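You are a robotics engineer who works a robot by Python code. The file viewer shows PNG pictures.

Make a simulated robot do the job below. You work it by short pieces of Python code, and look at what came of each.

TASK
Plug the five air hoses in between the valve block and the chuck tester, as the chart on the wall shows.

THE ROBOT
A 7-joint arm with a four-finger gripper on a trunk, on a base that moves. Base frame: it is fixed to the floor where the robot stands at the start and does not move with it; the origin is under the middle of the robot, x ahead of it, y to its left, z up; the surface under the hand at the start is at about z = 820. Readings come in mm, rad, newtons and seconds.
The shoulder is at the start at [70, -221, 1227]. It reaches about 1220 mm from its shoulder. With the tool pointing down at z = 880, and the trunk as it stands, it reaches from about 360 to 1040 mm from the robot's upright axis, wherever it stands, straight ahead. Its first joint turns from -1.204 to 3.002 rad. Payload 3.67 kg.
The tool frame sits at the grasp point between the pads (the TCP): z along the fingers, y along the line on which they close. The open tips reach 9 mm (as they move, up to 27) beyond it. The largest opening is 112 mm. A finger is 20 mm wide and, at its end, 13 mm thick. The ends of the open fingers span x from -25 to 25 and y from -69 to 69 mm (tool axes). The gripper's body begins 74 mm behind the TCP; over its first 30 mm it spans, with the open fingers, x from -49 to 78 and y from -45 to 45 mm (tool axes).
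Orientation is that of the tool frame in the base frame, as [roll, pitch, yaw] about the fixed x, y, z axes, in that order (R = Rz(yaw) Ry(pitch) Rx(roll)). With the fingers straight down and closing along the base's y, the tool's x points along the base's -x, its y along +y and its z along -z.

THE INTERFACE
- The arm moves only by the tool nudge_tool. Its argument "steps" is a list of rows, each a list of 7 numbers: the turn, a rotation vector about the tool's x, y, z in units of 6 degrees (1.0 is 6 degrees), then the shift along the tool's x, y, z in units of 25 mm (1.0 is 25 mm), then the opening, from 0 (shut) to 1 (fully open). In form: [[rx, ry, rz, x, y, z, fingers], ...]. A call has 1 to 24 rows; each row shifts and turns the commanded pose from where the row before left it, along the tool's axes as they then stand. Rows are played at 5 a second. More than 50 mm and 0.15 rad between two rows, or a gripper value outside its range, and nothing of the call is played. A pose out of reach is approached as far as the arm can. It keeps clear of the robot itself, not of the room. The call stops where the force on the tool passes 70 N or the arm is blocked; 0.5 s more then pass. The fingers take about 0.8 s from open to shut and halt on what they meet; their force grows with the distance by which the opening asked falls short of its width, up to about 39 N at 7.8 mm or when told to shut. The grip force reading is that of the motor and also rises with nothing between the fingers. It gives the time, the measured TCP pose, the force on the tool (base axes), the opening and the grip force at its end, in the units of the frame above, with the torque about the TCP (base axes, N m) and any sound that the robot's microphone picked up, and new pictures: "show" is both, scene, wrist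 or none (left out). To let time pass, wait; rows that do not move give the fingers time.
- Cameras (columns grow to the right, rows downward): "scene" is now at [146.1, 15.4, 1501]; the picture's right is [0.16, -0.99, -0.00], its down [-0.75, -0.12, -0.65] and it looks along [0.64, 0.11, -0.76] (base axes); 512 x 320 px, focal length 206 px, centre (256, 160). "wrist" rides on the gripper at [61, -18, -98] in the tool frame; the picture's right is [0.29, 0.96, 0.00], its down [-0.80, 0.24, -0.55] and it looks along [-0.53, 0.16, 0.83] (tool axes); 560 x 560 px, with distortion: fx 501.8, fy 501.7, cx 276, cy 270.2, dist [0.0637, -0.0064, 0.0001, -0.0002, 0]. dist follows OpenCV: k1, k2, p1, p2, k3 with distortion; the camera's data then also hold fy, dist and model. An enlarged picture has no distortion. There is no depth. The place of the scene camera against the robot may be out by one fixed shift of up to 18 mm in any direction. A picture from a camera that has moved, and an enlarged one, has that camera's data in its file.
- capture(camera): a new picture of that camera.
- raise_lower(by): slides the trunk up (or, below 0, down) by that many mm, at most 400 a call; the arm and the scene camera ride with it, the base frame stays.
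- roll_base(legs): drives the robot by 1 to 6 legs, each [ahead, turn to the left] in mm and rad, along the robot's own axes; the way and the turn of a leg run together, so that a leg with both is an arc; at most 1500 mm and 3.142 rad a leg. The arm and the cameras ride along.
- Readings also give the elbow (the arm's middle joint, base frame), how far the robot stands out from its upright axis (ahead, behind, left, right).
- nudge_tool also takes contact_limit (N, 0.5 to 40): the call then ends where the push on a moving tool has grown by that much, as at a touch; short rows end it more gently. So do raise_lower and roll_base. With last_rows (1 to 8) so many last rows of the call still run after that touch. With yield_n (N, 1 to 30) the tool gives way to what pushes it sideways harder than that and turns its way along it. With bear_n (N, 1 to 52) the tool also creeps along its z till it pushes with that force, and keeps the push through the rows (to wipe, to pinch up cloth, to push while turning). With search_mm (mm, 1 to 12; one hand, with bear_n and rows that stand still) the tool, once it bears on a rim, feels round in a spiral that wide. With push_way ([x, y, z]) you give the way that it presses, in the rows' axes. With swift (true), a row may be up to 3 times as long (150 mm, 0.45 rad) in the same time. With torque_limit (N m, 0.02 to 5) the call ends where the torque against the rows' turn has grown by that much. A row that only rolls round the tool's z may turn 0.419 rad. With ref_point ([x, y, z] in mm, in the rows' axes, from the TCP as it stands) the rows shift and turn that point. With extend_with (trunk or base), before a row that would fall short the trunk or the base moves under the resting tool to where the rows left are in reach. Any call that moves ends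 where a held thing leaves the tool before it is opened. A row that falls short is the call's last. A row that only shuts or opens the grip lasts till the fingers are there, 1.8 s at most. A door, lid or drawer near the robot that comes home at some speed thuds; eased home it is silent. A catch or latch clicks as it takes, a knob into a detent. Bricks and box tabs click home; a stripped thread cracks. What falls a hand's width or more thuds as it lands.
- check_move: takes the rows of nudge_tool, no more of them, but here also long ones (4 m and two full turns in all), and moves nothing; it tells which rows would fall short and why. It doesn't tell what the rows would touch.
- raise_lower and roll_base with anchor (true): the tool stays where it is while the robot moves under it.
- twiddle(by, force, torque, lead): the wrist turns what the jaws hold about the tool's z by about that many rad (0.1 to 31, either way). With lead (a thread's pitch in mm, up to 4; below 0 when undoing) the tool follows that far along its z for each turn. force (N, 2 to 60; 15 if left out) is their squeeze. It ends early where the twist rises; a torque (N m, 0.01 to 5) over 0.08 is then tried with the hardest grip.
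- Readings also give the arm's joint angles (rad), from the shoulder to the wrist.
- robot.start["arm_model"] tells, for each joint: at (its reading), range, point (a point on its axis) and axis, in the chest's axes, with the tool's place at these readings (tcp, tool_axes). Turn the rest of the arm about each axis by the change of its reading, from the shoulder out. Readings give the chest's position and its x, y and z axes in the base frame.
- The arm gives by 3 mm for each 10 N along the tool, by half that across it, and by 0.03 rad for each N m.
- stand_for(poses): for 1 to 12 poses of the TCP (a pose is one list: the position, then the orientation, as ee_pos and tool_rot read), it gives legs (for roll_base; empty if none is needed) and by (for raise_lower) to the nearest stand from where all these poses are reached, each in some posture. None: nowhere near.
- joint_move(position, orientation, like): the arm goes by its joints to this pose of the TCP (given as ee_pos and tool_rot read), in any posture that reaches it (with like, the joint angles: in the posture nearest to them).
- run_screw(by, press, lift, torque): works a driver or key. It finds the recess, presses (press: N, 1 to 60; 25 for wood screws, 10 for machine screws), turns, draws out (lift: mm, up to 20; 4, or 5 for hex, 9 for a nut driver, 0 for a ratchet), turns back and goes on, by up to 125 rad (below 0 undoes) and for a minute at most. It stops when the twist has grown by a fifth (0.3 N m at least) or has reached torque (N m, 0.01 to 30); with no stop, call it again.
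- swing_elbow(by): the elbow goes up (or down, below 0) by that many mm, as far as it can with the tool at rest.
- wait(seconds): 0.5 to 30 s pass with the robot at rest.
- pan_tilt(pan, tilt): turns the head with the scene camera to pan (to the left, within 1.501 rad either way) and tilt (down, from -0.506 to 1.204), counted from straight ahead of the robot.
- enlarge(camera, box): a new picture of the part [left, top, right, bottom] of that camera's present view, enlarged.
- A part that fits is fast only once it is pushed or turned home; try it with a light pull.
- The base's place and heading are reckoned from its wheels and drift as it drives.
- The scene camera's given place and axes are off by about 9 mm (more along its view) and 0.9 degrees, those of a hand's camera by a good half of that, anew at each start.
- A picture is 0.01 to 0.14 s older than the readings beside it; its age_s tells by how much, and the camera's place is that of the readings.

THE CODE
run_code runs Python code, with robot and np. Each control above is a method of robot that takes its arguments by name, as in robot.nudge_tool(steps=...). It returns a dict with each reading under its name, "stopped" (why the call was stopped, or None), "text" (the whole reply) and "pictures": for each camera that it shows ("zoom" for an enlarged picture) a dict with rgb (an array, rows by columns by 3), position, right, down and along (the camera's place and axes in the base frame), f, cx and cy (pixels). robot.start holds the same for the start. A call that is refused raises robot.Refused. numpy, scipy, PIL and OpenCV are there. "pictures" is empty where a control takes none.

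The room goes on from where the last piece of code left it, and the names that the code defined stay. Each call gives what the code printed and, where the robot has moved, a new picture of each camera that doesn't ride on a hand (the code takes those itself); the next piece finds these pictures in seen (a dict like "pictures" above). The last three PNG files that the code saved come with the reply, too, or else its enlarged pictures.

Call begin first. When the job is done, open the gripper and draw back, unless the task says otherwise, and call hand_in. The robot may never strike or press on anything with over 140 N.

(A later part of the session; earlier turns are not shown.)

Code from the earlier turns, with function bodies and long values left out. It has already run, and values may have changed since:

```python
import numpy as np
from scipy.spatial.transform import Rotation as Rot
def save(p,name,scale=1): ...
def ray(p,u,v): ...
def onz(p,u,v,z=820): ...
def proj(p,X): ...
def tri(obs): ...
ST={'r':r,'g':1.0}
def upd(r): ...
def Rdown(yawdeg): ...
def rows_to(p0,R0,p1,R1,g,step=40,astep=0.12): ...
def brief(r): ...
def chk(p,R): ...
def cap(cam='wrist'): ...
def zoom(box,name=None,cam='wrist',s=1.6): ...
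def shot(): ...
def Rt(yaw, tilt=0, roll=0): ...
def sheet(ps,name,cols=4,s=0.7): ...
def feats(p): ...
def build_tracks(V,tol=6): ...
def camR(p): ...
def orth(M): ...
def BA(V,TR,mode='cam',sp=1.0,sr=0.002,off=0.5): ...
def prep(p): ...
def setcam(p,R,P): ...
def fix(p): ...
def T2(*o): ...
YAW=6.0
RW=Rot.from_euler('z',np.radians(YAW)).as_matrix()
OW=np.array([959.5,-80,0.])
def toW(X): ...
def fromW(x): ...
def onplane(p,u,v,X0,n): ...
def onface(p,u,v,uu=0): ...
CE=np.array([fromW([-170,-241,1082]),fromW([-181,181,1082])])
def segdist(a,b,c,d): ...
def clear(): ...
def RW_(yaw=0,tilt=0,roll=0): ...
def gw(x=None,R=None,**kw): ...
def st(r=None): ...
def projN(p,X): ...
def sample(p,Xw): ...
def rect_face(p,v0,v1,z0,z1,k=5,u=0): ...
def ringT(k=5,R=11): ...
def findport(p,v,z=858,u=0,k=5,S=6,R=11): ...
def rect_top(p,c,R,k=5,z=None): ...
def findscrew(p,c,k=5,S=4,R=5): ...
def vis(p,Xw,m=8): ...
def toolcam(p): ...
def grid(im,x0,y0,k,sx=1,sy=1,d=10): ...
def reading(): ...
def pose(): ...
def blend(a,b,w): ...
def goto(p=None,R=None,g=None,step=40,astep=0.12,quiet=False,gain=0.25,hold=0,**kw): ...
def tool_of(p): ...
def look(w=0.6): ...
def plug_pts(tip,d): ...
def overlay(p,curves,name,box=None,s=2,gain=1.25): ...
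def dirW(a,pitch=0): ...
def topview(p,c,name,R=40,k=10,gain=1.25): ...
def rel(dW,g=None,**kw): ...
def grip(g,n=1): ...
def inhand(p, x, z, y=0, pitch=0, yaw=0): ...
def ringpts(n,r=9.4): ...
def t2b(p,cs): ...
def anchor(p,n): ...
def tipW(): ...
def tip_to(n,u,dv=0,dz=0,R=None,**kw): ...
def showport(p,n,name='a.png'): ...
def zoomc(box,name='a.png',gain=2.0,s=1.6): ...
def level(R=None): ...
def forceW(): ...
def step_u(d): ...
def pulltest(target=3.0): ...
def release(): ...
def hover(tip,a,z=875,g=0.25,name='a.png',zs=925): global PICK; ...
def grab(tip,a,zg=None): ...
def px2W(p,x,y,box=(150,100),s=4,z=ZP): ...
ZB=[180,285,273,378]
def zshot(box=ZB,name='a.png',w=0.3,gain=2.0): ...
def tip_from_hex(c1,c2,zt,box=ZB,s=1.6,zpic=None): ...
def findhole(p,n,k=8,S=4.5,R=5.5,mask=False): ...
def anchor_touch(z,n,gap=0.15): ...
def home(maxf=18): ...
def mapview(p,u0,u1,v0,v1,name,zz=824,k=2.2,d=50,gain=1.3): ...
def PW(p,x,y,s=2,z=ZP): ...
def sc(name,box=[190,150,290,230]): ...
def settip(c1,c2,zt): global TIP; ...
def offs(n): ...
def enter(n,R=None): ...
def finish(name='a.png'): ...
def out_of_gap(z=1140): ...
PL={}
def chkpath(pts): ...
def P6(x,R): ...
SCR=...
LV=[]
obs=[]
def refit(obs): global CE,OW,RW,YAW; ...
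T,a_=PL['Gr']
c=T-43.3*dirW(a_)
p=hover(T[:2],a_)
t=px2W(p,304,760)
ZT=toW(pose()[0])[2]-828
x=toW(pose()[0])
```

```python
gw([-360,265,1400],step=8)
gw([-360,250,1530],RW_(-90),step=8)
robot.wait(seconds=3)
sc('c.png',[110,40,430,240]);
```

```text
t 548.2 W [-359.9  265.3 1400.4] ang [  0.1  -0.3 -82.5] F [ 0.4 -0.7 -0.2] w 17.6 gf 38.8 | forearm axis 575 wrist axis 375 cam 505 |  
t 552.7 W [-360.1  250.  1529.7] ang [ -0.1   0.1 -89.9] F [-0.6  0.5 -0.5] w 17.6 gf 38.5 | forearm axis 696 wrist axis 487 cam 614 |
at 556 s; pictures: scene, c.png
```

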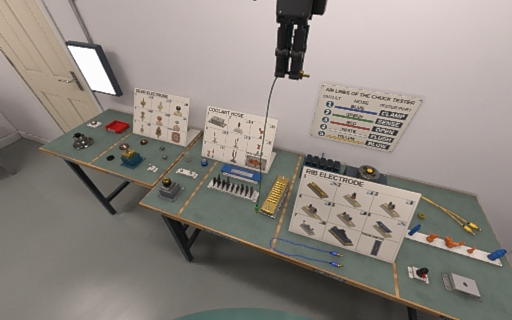

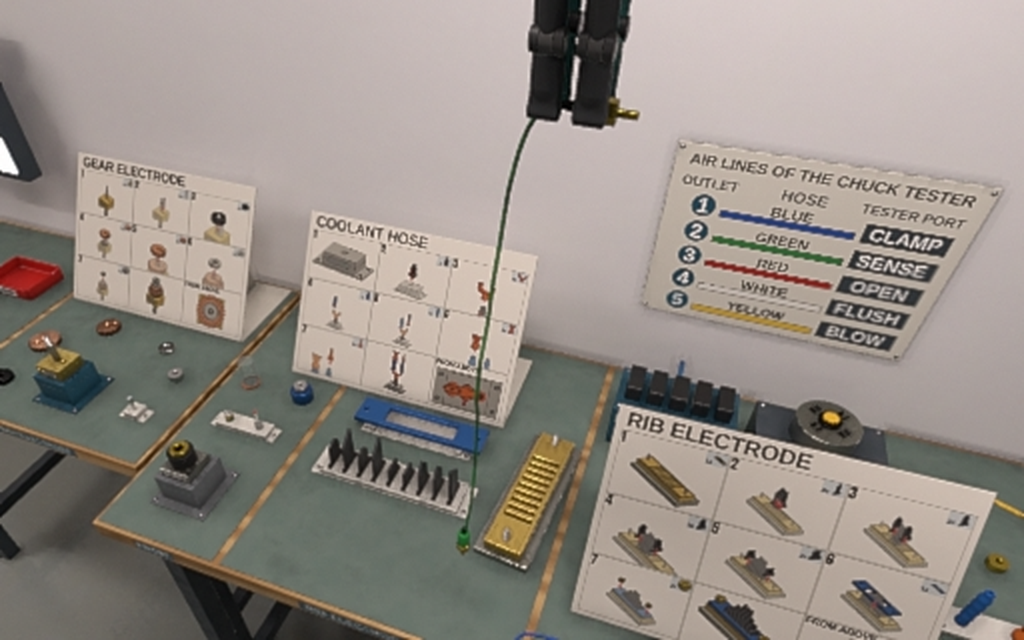

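```python
zz=zoom([110,40,430,240],None,'scene')
print(toW(onplane(zz,463/2,556/2,fromW([-360,0,0]),RW[:,0])))
gw([-350,235,1530],step=8)
gw([40,240,1520],step=9)
print(ST['r']['text'])
robot.wait(seconds=4)
zz=sc('c.png',[230,110,370,198]);
```

```text
[-360.     335.714  935.849]
t 560.9 W [-349.9  235.  1529.4] ang [ -0.1   0.2 -89.9] F [ 0.   0.3 -0.1] w 17.6 gf 38.7 | forearm axis 691 wrist axis 481 cam 607 |  
t 570.7 W [  40.1  240.  1519.8] ang [ -0.2   0.2 -89.8] F [-0.4  0.2 -0.4] w 17.6 gf 39.2 | forearm axis 626 wrist axis 494 cam 603 |  
t: 570.7
ee_pos: [973.4, 165.4, 1519.1]
tool_rot: [-3.135, -0.004, 1.686]
force: [-0.4, 0.2, -0.4]
ft_torque: [0.04, -0.02, -0.01]
grip_width: 17.6
grasp_force: 39.2
joint angles: [2.26, 0.133, 0.391, 0.7, -0.374, -1.616, 2.056]
elbow: [570.4, -93.0, 1687.0]
joints allow a turn about the tool's z of: [1.047, -5.236]
trunk travel left (down, up): [-832.0, 8.0]
robot x, y, heading: [7.4, -62.4, 0.46]
stands out: [1014.0, 280.0, 300.0, 358.0]
chest position: [9.4, -61.9, 1383.6]
chest axes: [[0.8973, 0.4414, -0.0004], [-0.4414, 0.8973, 0.0006], [0.0006, -0.0003, 1.0]]
head pan, tilt: [-0.002, 0.75]
at 575 s; pictures: scene, c.png
```

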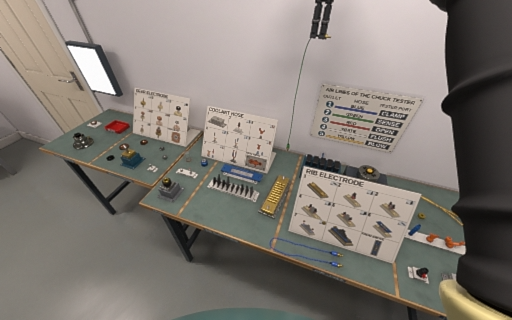

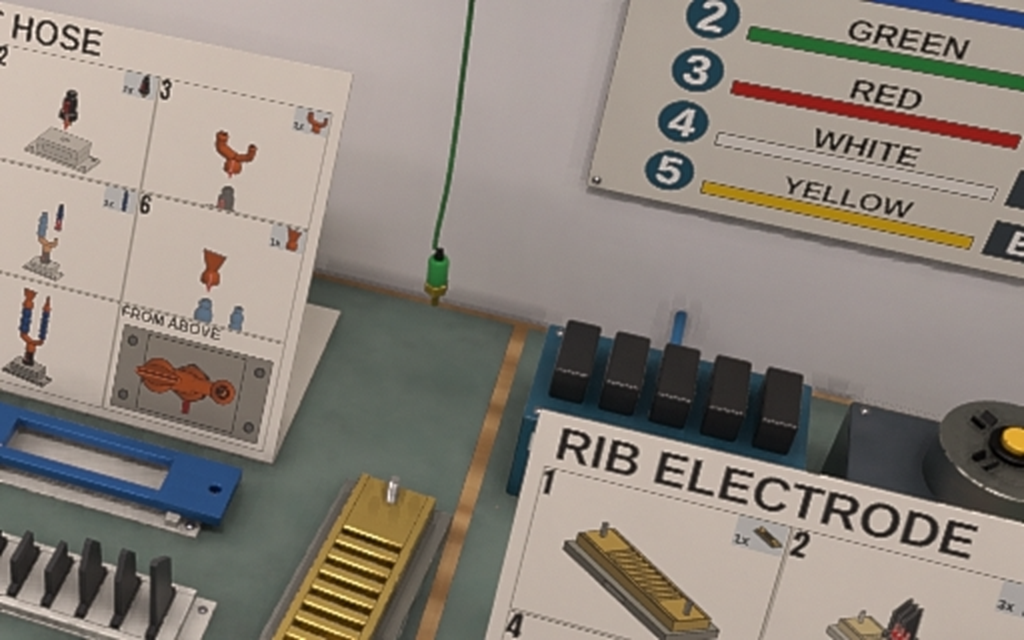

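```python
print(toW(onplane(zz,436/2,304/2,fromW([40,0,0]),RW[:,0])))
gw([85,240,1440],step=6)
robot.wait(seconds=3)
zz=sc('a.png',[255,135,335,185]);
gw([85,240,1412],step=4)
gw([40,205,1393],step=4)
zz=sc('b.png',[255,135,335,185]);
gw([-10,165,1360],step=4)
zz=sc('c.png',[255,135,335,185]);
```

```text
[ 40.    286.658 959.196]
t 582.1 W [  85.1  239.8 1439.8] ang [ -0.2   0.2 -89.8] F [-0.5  0.3 -0.4] w 17.6 gf 38.6 | forearm axis 553 wrist axis 450 cam 549 |  
t 587.5 W [  85.1  240.4 1411.6] ang [ -0.3   0.2 -89.8] F [ 0.3 -0.7 -0.3] w 17.6 gf 38.7 | forearm axis 545 wrist axis 428 cam 525 |  
t 591.3 W [  39.9  204.8 1392.6] ang [ -0.3   0.2 -89.7] F [-0.3  0.7  0.4] w 17.6 gf 38.6 | forearm axis 561 wrist axis 382 cam 480 |  
t 595.8 W [  -9.9  165.  1359.7] ang [ -0.3   0.2 -89.7] F [-0.5  0.6 -0.2] w 17.6 gf 38.9 | forearm axis 527 wrist axis 326 cam 425 |
at 596 s; pictures: scene, a.png, b.png, c.png
```

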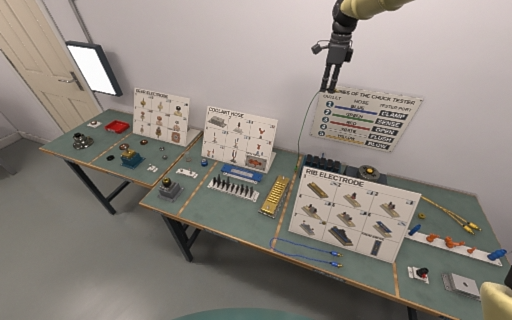

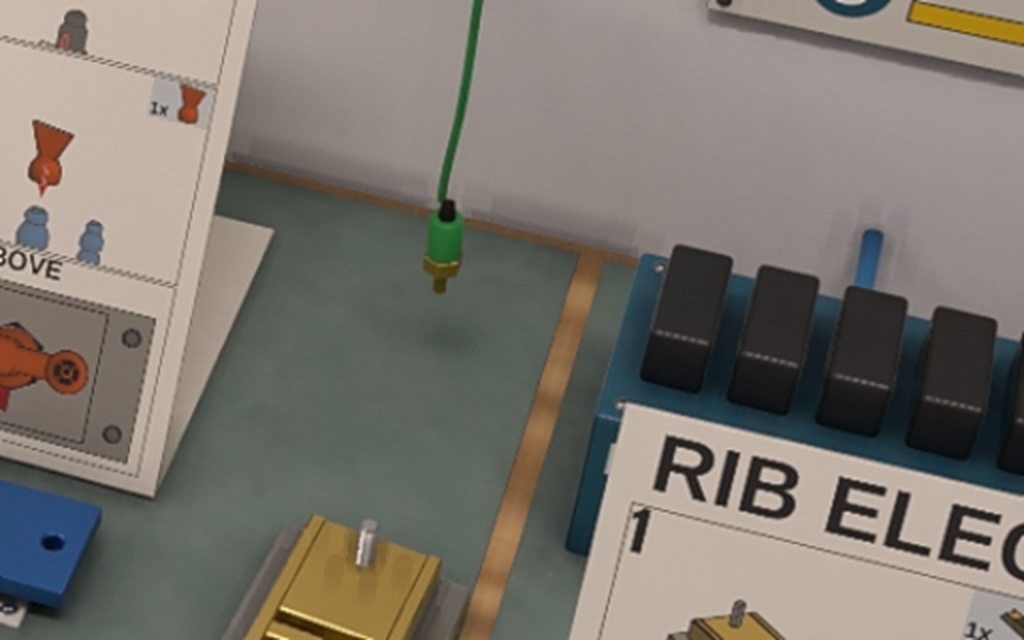

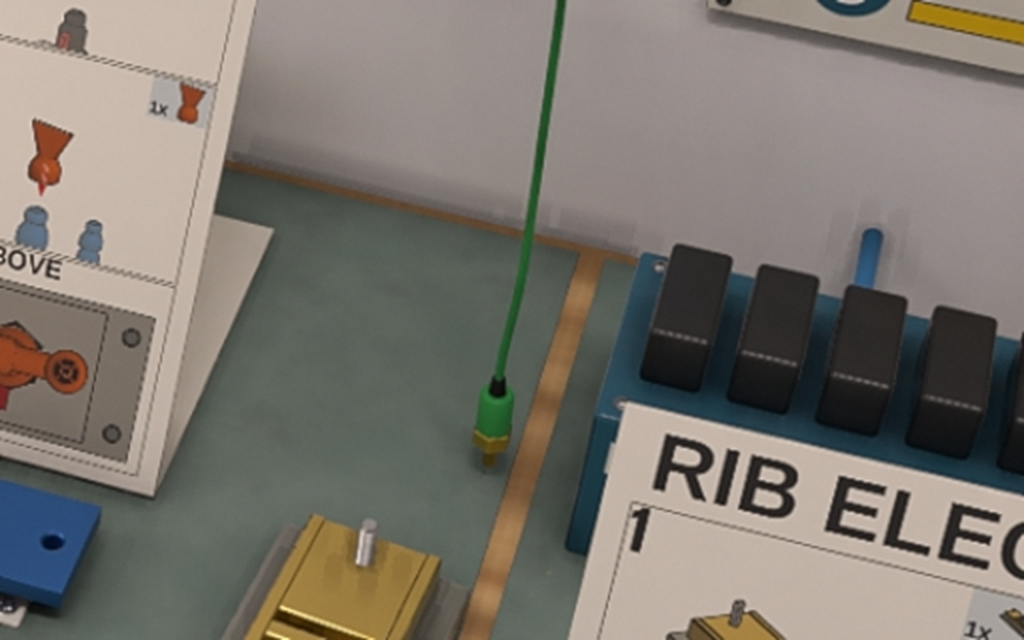

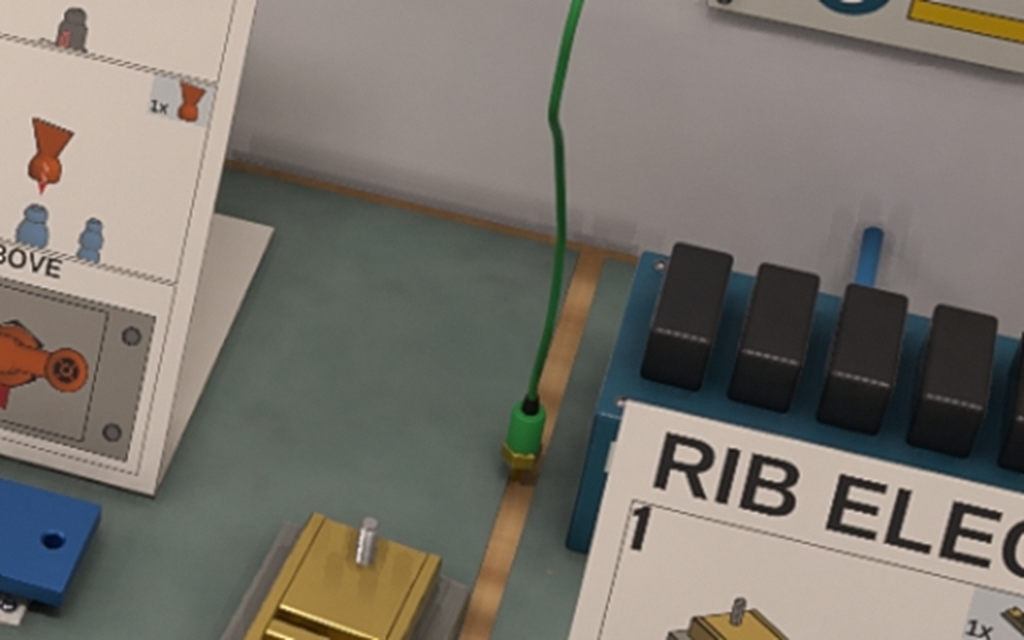

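```python
gw([10,190,1420],step=5)
gw([85,280,1415],step=5)
robot.wait(seconds=3)
gw([85,280,1386],step=4)
zz=sc('a.png',[250,125,340,181]);
gw([45,255,1345],step=4)
zz=sc('b.png',[250,125,340,181]);
gw([-10,225,1300],step=4)
zz=sc('c.png',[250,125,340,181]);
```

```text
t 599.0 W [   9.9  190.5 1419.9] ang [ -0.3   0.2 -89.7] F [ 0.8 -0.3 -0.1] w 17.6 gf 38.6 | forearm axis 584 wrist axis 388 cam 491 |  
t 604.3 W [  85.3  279.9 1414.9] ang [ -0.3   0.2 -89.7] F [-0.5 -0.  -0.3] w 17.6 gf 38.7 | forearm axis 525 wrist axis 438 cam 539 |  
t 609.4 W [  85.2  279.7 1386.1] ang [ -0.3   0.2 -89.7] F [ 0.4 -0.1 -0.4] w 17.6 gf 38.9 | forearm axis 521 wrist axis 416 cam 515 |  
t 613.6 W [  45.1  255.3 1345. ] ang [ -0.3   0.3 -89.7] F [-0.1  0.2 -0.7] w 17.6 gf 38.9 | forearm axis 521 wrist axis 355 cam 454 |  
t 618.1 W [ -10.   225.  1299.3] ang [ -0.3   0.3 -89.7] F [-0.3 -1.4  0.1] w 17.6 gf 39.0 | forearm axis 473 wrist axis 280 cam 383 |
at 618 s; pictures: scene, a.png, b.png, c.png
```

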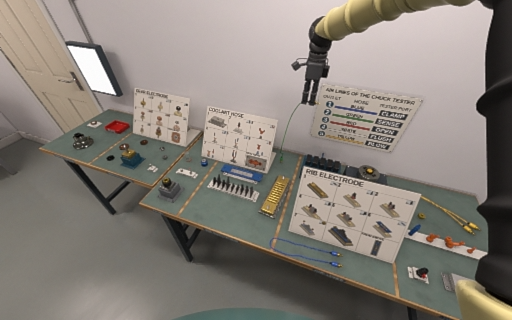

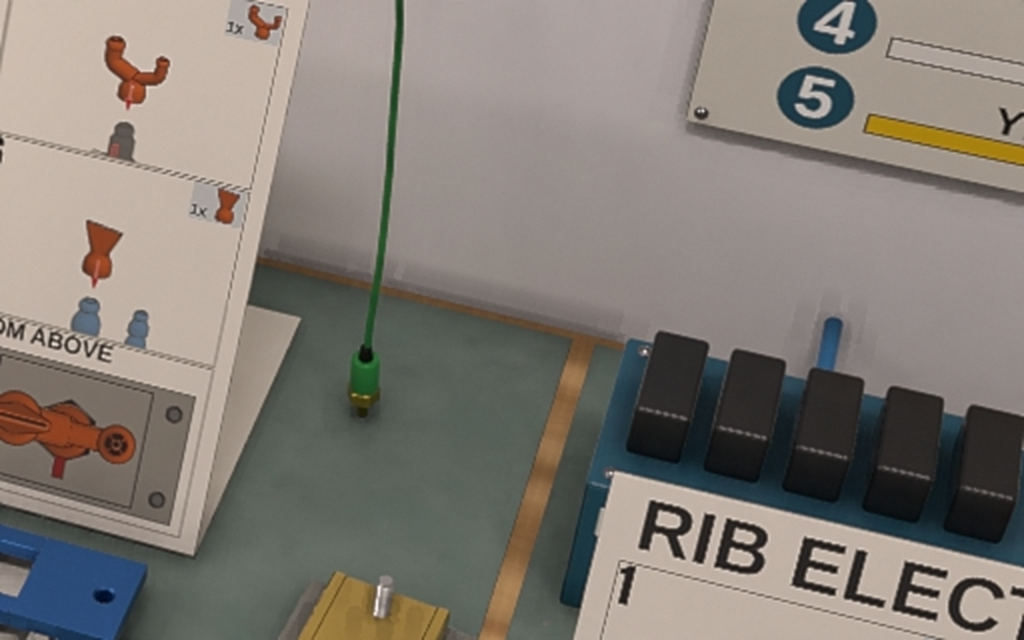

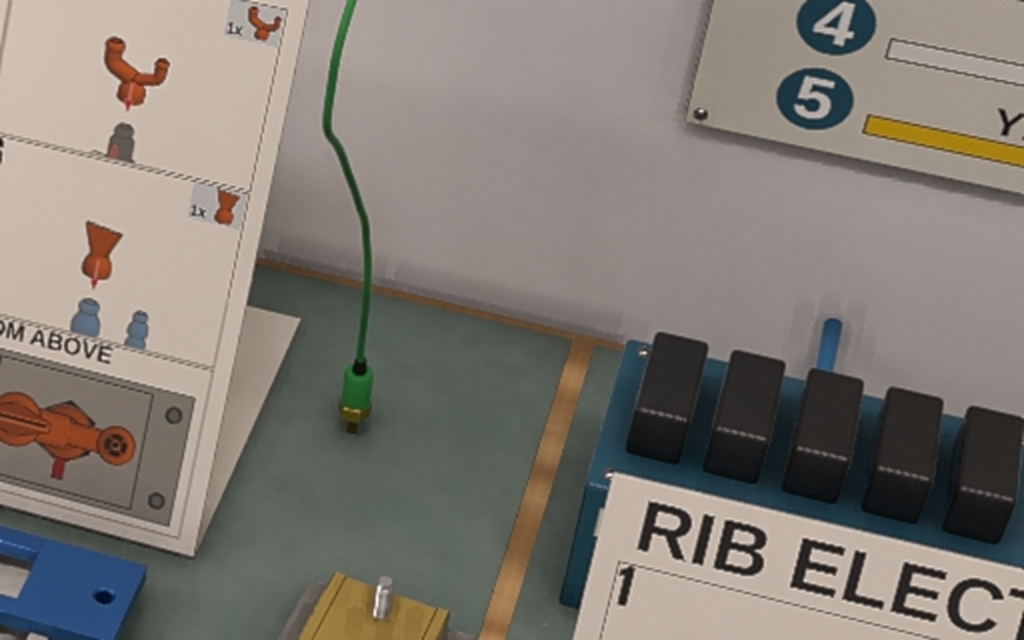

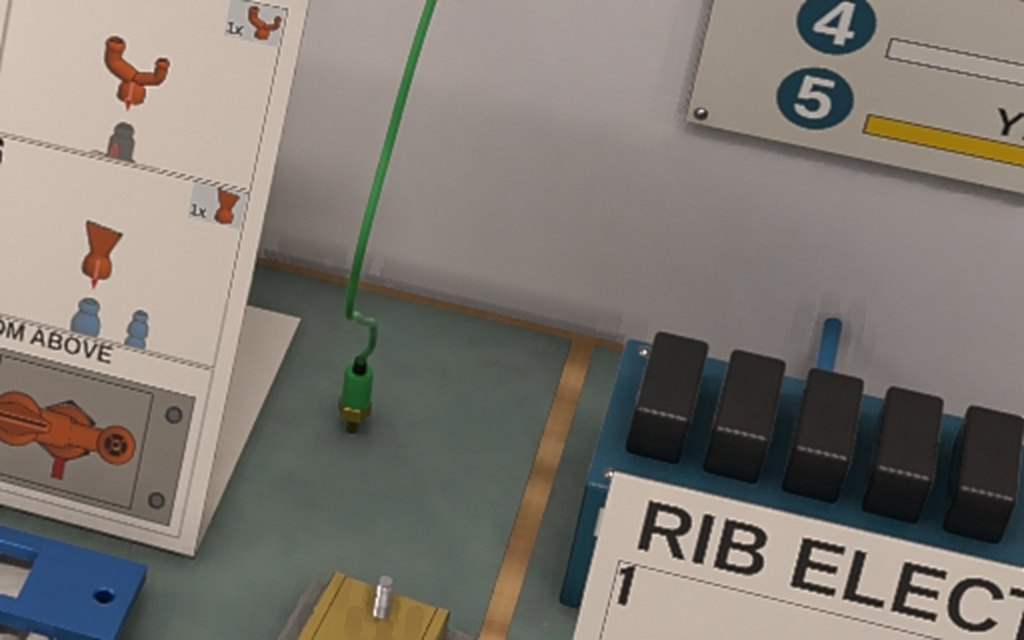

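```python
zz=sc('a.png',[262,145,302,170]);
print(toW(onz(zz,512/2,430/2,822)))
p=look();save(p,'b.png',1.6)
```

```text
[ 97.235 330.304 822.   ]
at 619 s; pictures: scene, a.png, b.png
```

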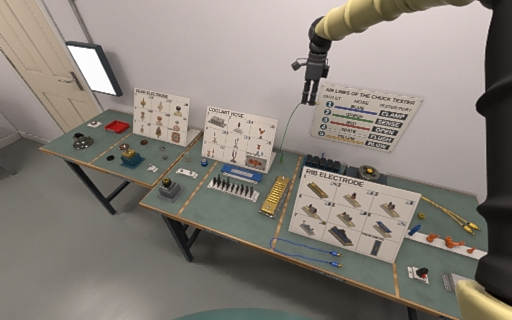

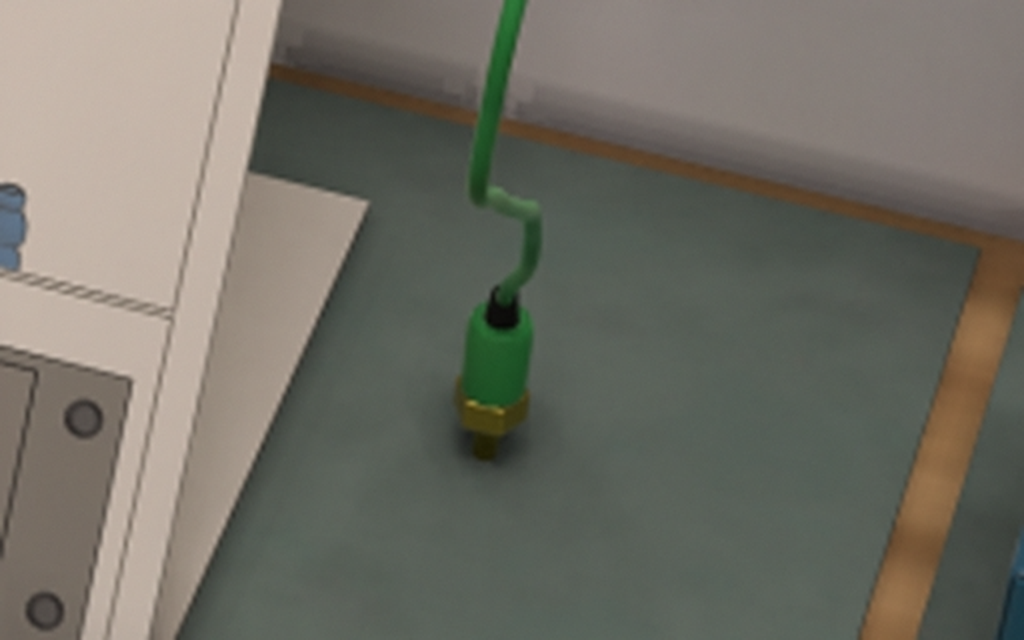

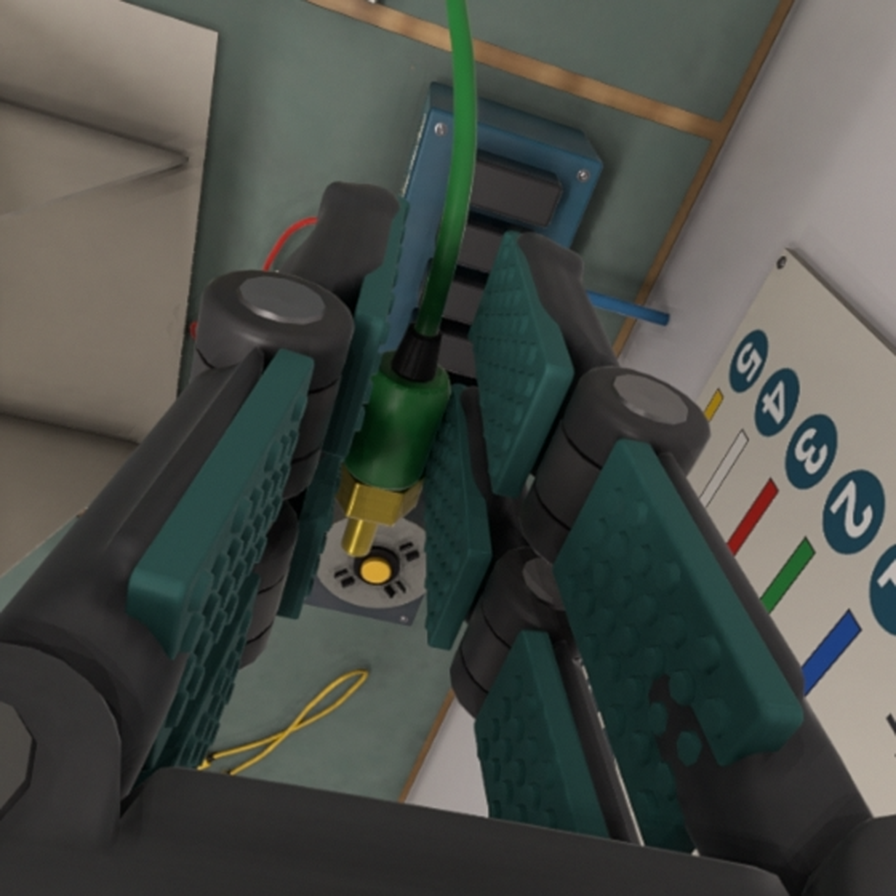

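```python
gw([-60,150,1285],step=5)
zz=sc('a.png',[250,135,340,191]);
gw([-75,90,1240],step=5)
zz=sc('b.png',[250,135,340,191]);
```

```text
t 623.3 W [ -59.9  149.8 1285.2] ang [ -0.3   0.3 -89.7] F [ 0.1  0.1 -0.1] w 17.6 gf 38.6 | forearm axis 441 wrist axis 236 cam 337 |  
t 627.1 W [ -75.2   89.8 1240. ] ang [ -0.3   0.3 -89.7] F [0.7 0.5 0. ] w 17.6 gf 39.1 | forearm axis 393 wrist axis 189 cam 286 |
at 627 s; pictures: scene, a.png, b.png
```

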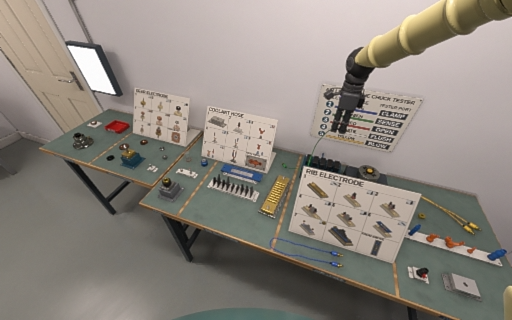

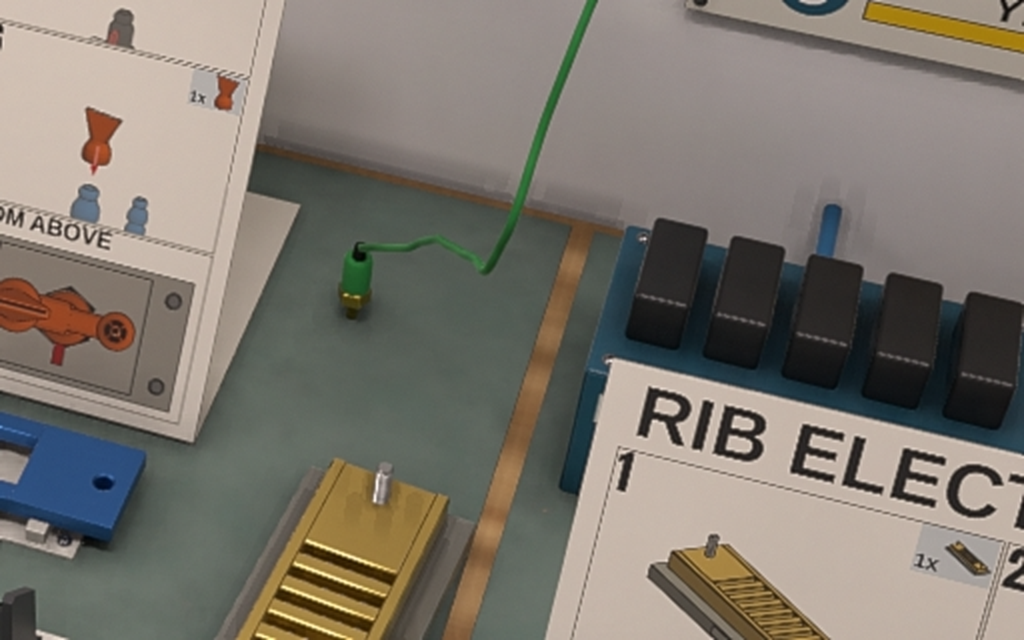

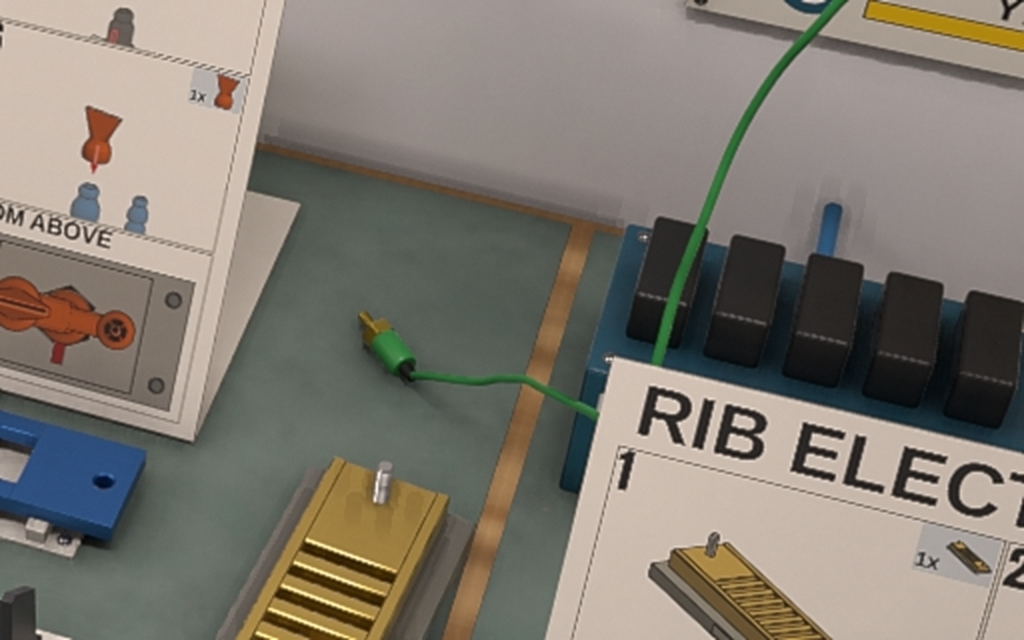

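```python
gw([-80,70,1130],step=8)
gw([-70,-20,1020],step=8)
zz=sc('a.png',[250,135,340,191]);
gw([-58,-120,945],step=7)
gw([-52,-163.7,925],RW_(0),step=7,astep=0.08)
gw([-55,-163.7,905],RW_(0),step=7)
zz=sc('b.png',[250,135,340,191]);
p,z=zshot(w=0.5,gain=1.5,name='c.png');save(p,'w.png',1.6)
```

```text
t 630.6 W [ -80.3   69.9 1130.8] ang [ -0.3   0.3 -89.7] F [0.4 0.3 0. ] w 17.6 gf 38.8 | forearm axis 287 wrist axis 109 cam 182 |  
t 634.5 W [ -69.9  -20.3 1020.2] ang [ -0.4   0.4 -89.7] F [ 1.2 -0.4 -0.5] w 17.6 gf 38.6 | forearm axis 192 wrist axis 106 cam 102 |  
t 638.7 W [ -58.1 -120.1  945.3] ang [ -0.3   0.3 -89.7] F [0.5 0.2 0. ] w 17.6 gf 39.0 | forearm axis 144 wrist axis 116 cam 99 |  
t 643.6 W [ -52.2 -164.3  925.7] ang [-0.  -0.  -0.2] F [-0.4  1.   0.4] w 17.6 gf 38.6 | forearm axis 132 wrist axis 120 cam 63 |  
t 644.6 W [ -54.8 -164.   905.6] ang [ 0. -0. -0.] F [-0.2  0.1 -0.5] w 17.6 gf 38.8 | forearm axis 118 wrist axis 117 cam 76 |
at 646 s; pictures: scene, b.png, c.png, w.png
```

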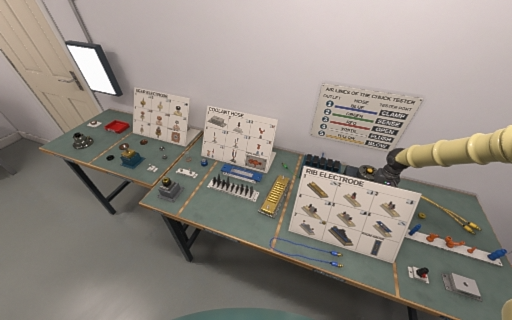

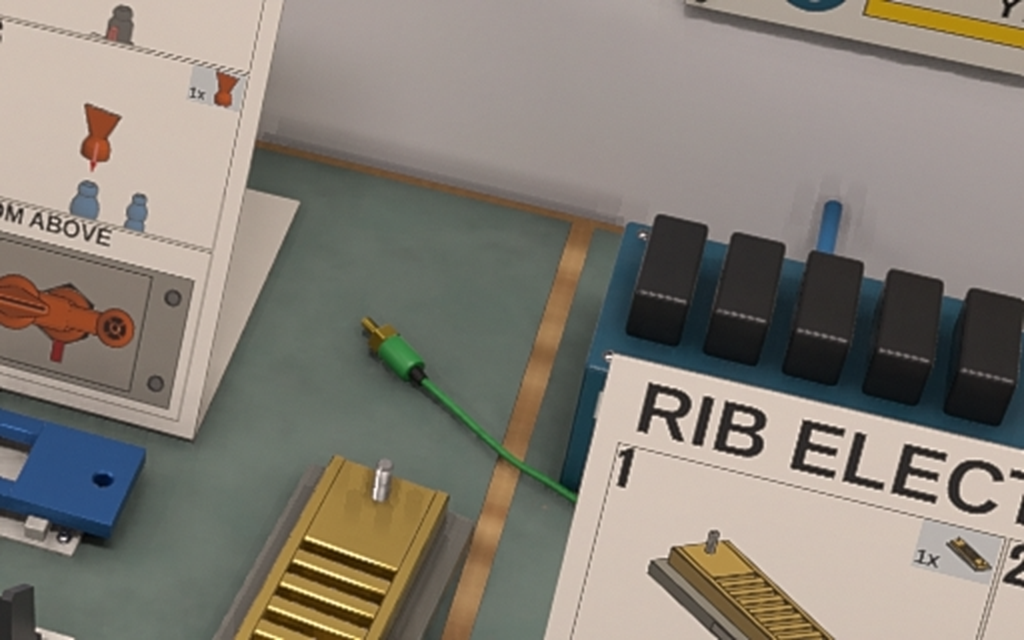

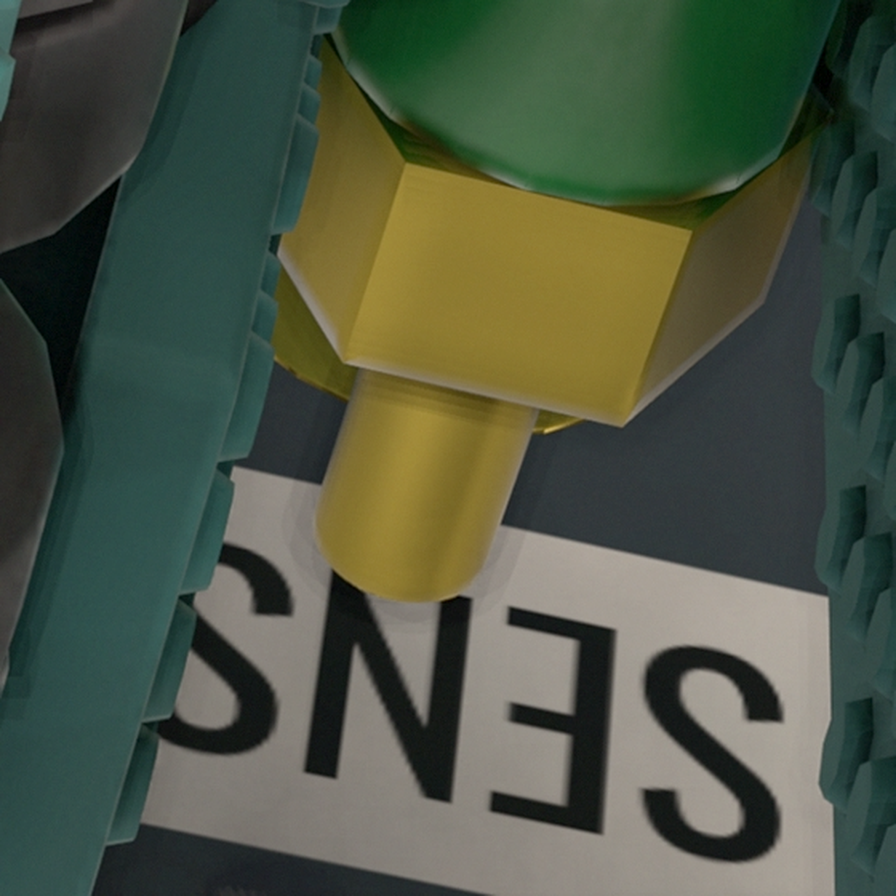

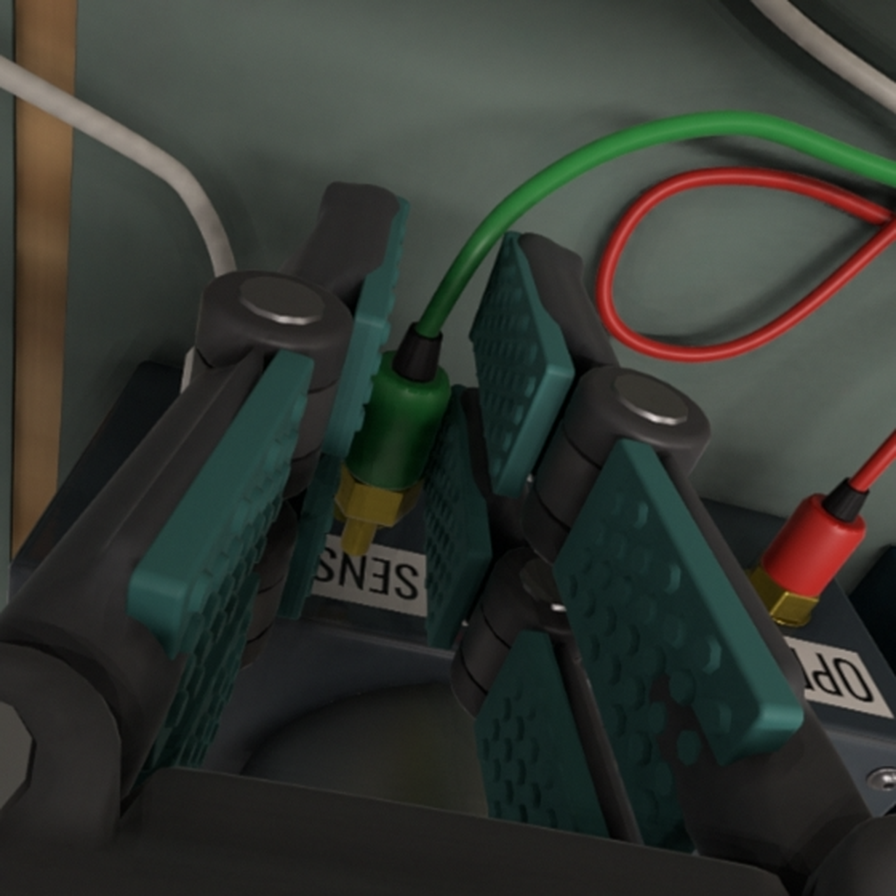

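```python
settip((342,362),(623,427),21.3)
ok=enter('SENSE');print(ok,offs('SENSE'),forceW())
if ok: print(finish())
```

```text
TIP [-43.88   -0.014  21.3  ]
t 647.5 W [ -52.9 -163.7  881.1] ang [0. 0. 0.] F [-0.  -0.3  0.6] w 17.6 gf 39.1 | forearm axis 104 wrist axis 119 cam 98 |  
   tip [-8.  0.  0.]
hole offset [ 0.    -0.375 -1.125] score 0.92
t 649.6 W [ -48.4 -163.7  881.5] ang [0. 0. 0.] F [ 0.2  0.2 -0.5] w 17.6 gf 38.8 | forearm axis 107 wrist axis 124 cam 100 |  
   tip [-3.5  0.   0.4]
hole offset [ 0.     0.875 -0.125] score 0.92
  before [-3.471 -0.947  0.491]
t 654.2 W [ -36.9 -163.7  881.5] ang [-0.  0. -0.] F [-4.2 -1.2  0.5] w 17.6 gf 39.2 | forearm axis 114 wrist axis 135 cam 106 |  
   tip [8.  0.  0.4]
True [7.6   0.116 0.083] [-4.23  -1.417  0.07 ]
t 658.7 W [ -33.  -163.   881.4] ang [-0.1  0.3 -0. ] F [-12.3   0.9   0.7] w 17.6 gf 38.3 | forearm axis 117 wrist axis 140 cam 108 |  
  depth 11.8 [-12.2   1.1   1.2] False
  >> heard: snap
t 661.1 W [ -31.1 -163.4  881.8] ang [-0.1  0.4 -0. ] F [-10.2   1.1   1.4] w 17.6 gf 37.8 | forearm axis 119 wrist axis 142 cam 109 |  
  depth 13.7 [-10.1   1.2   0.7] True
t 662.9 W [ -30.5 -163.5  881.5] ang [-0.1  0.4 -0. ] F [-13.4   0.7   3.5] w 17.6 gf 38.3 | forearm axis 119 wrist axis 143 cam 110 |  
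  depth 14.2 [-12.7  -0.2   3.2] True
  back -2.0 F [-6.9 -2.1  2.6]
  back -4.0 F [-3.7 -1.3 -0.2]
  back -5.4 F [-0.3 -2.8 -0.2]
  back -6.2 F [ 2.  -3.  -0.3]
  back -6.5 F [ 1.8 -3.  -1. ]
  back -6.8 F [ 3.2 -4.5 -0.7]
snap True holds True
t 671.6 W [ -32.1 -163.6  880.6] ang [-0.2 -0.  -0.3] F [-0.5  0.4  0.2] w 23.8 gf 0.0 | forearm axis 117 wrist axis 140 cam 109 |  
t 673.0 W [ -33.3 -163.   906.6] ang [-0.2 -0.   0. ] F [-0.8  0.3  0.3] w 23.8 gf 0.2 | forearm axis 132 wrist axis 139 cam 90 |  
True
at 673 s; pictures: scene, b.png, a.png
```

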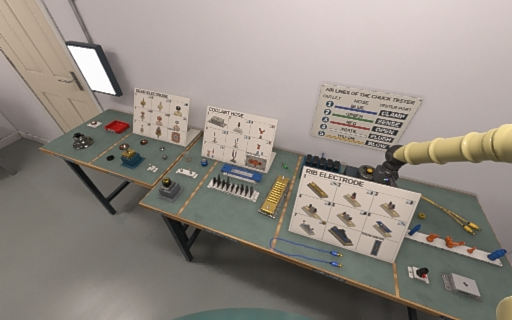

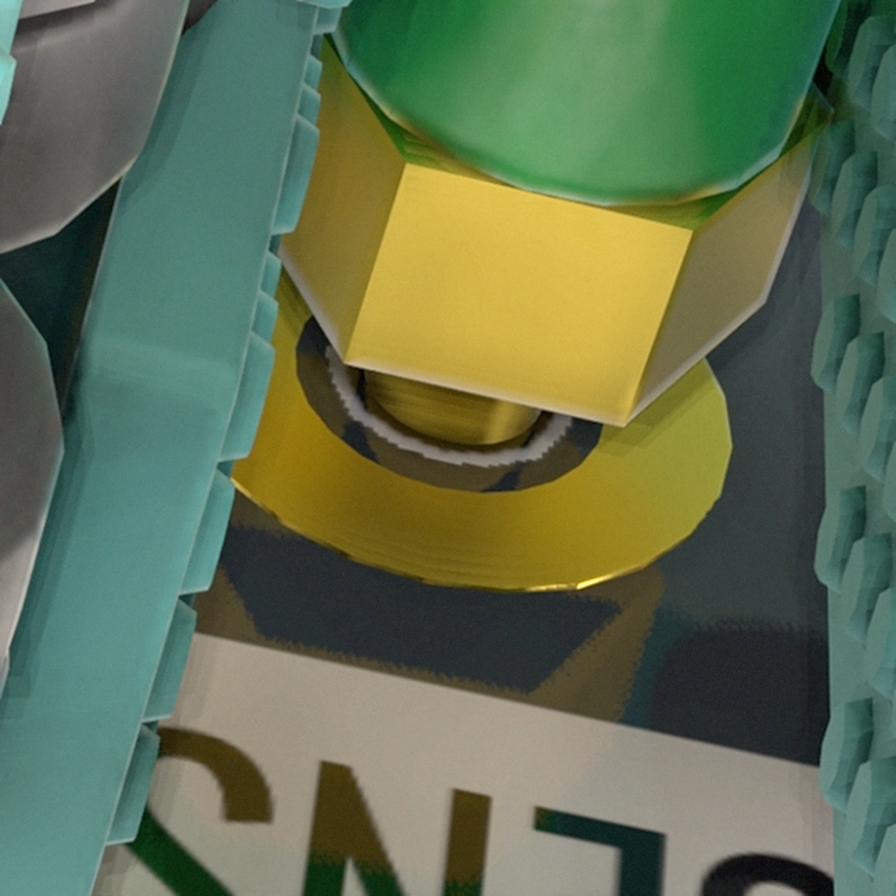

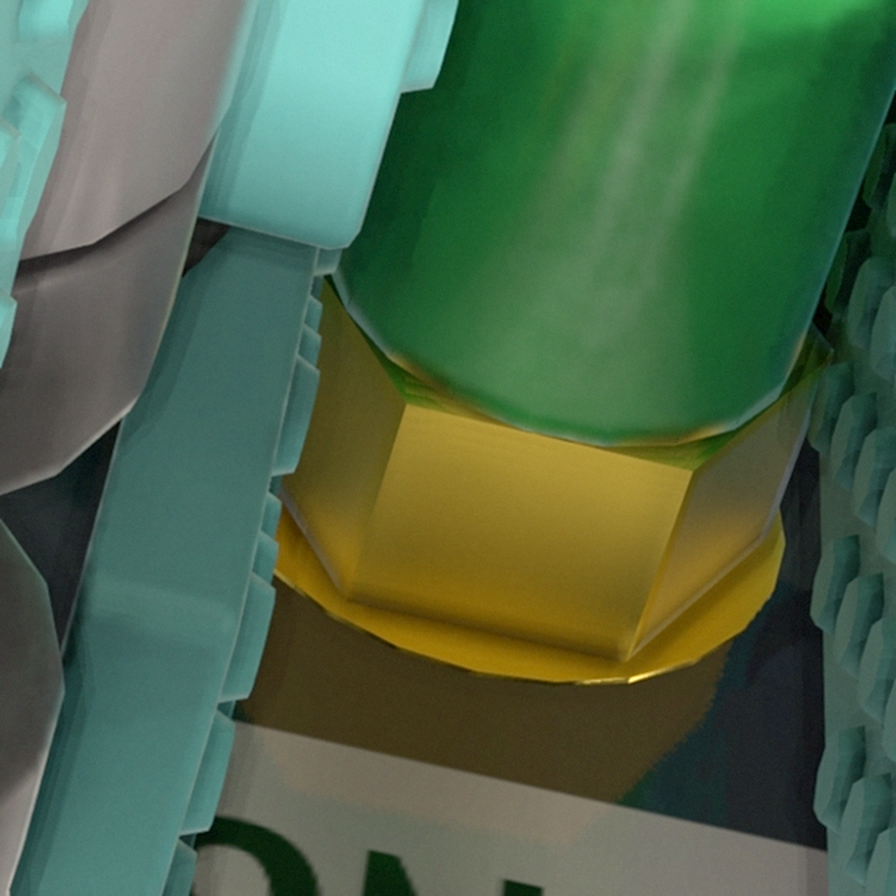

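```python
out_of_gap()
gw([-20,230,1140],RW_(45),step=35)
gw([10,250,1030],RW_(45),step=25)
p=look();save(p,'a.png',1.6)
mapview(p,-60,160,170,390,'b.png',k=4,zz=828,d=20);
```

```text
t 674.4 W [ -35.4 -163.   999.5] ang [0. 0. 0.] F [-0.4 -0.5 -0.7] w 23.8 gf 0.1 | forearm axis 194 wrist axis 137 cam 72 |  
t 675.8 W [ -35.6 -162.6 1139.4] ang [-0.  0.  0.] F [-1.  -0.2  0.8] w 111.6 gf 0.1 | forearm axis 310 wrist axis 148 cam 184 |  
t 679.4 W [ -19.7  229.2 1139.5] ang [-0.   0.1 44.9] F [ 0.1 -0.3  0.1] w 111.6 gf 0.0 | forearm axis 325 wrist axis 178 cam 213 |  
t 681.0 W [  10.4  250.2 1029.8] ang [-0.   0.1 44.9] F [-0.2  0.6 -0.2] w 111.6 gf 0.1 | forearm axis 252 wrist axis 204 cam 168 |
at 682 s; pictures: scene, a.png, b.png
```

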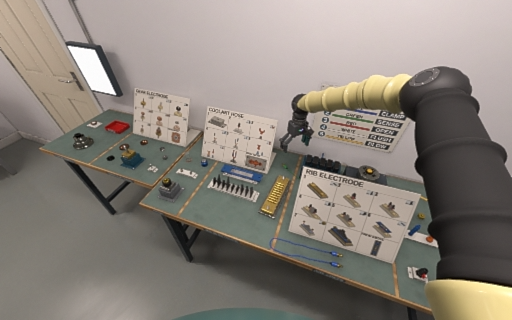

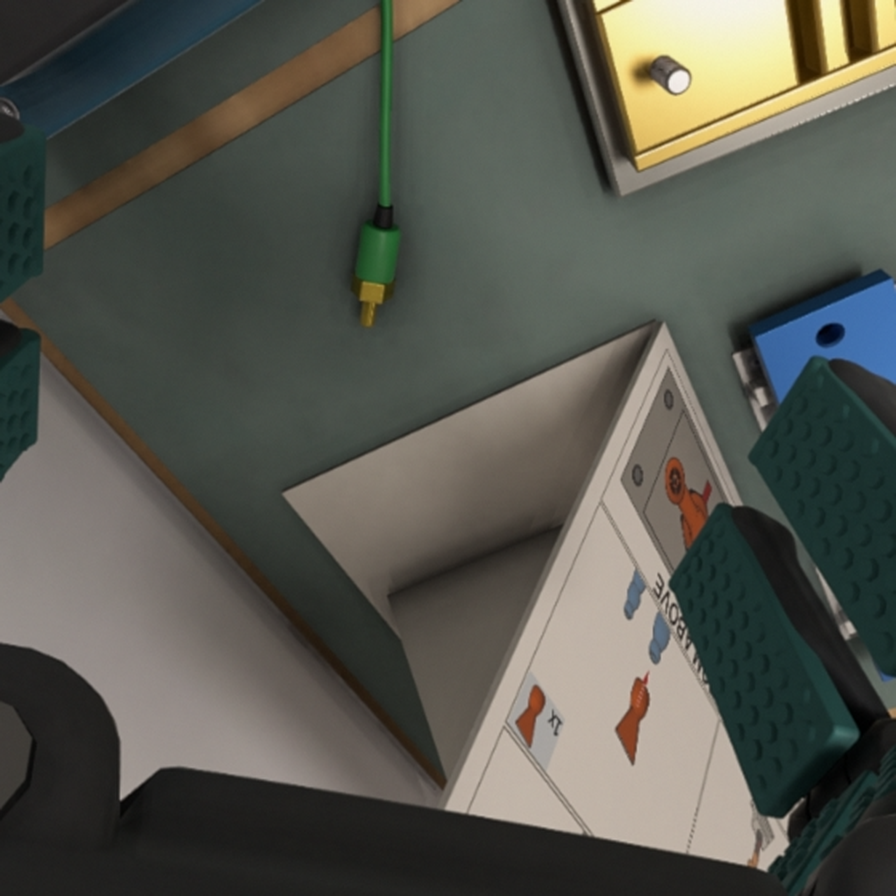

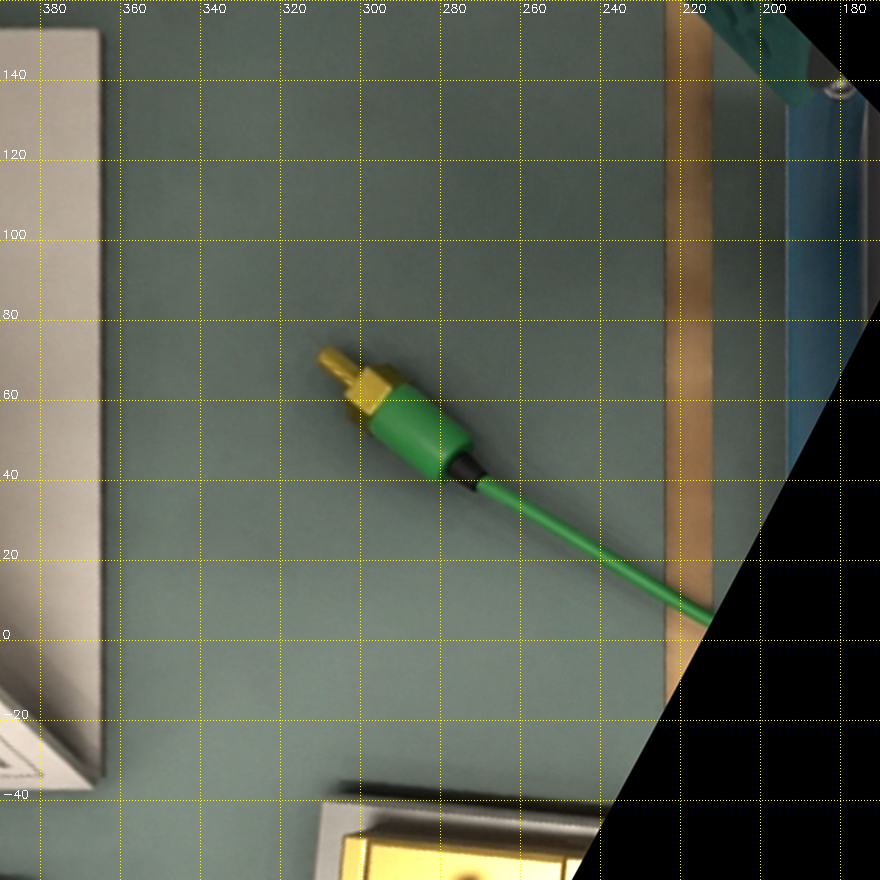

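```python
gw([44.7,275.5,1000],RW_(51.8),g=0.25,step=20,hold=2)
p=hover([71.2,309.1],51.8)
```

```text
t 683.3 W [  44.1  275.7 1000.2] ang [ 0.1 -0.  51.8] F [-0.5 -0.8  0.8] w 27.5 gf 0.0 | forearm axis 238 wrist axis 244 cam 202 |  
t 684.6 W [ 43.7 275.  925.4] ang [ 0.1 -0.  51.8] F [0.4 0.6 1.1] w 27.5 gf 0.1 | forearm axis 182 wrist axis 244 cam 203 |  
t 687.1 W [ 43.8 275.2 875. ] ang [ 0.1 -0.  51.8] F [-0.2 -0.8 -0.2] w 27.5 gf 0.2 | forearm axis 144 wrist axis 244 cam 219 |  
t 688.2 W [ 43.5 275.5 875. ] ang [ 0.1 -0.  51.8] F [-0.6 -0.8  0.3] w 27.5 gf 0.0 | forearm axis 143 wrist axis 244 cam 219 |
at 688 s; pictures: scene, a.png
```

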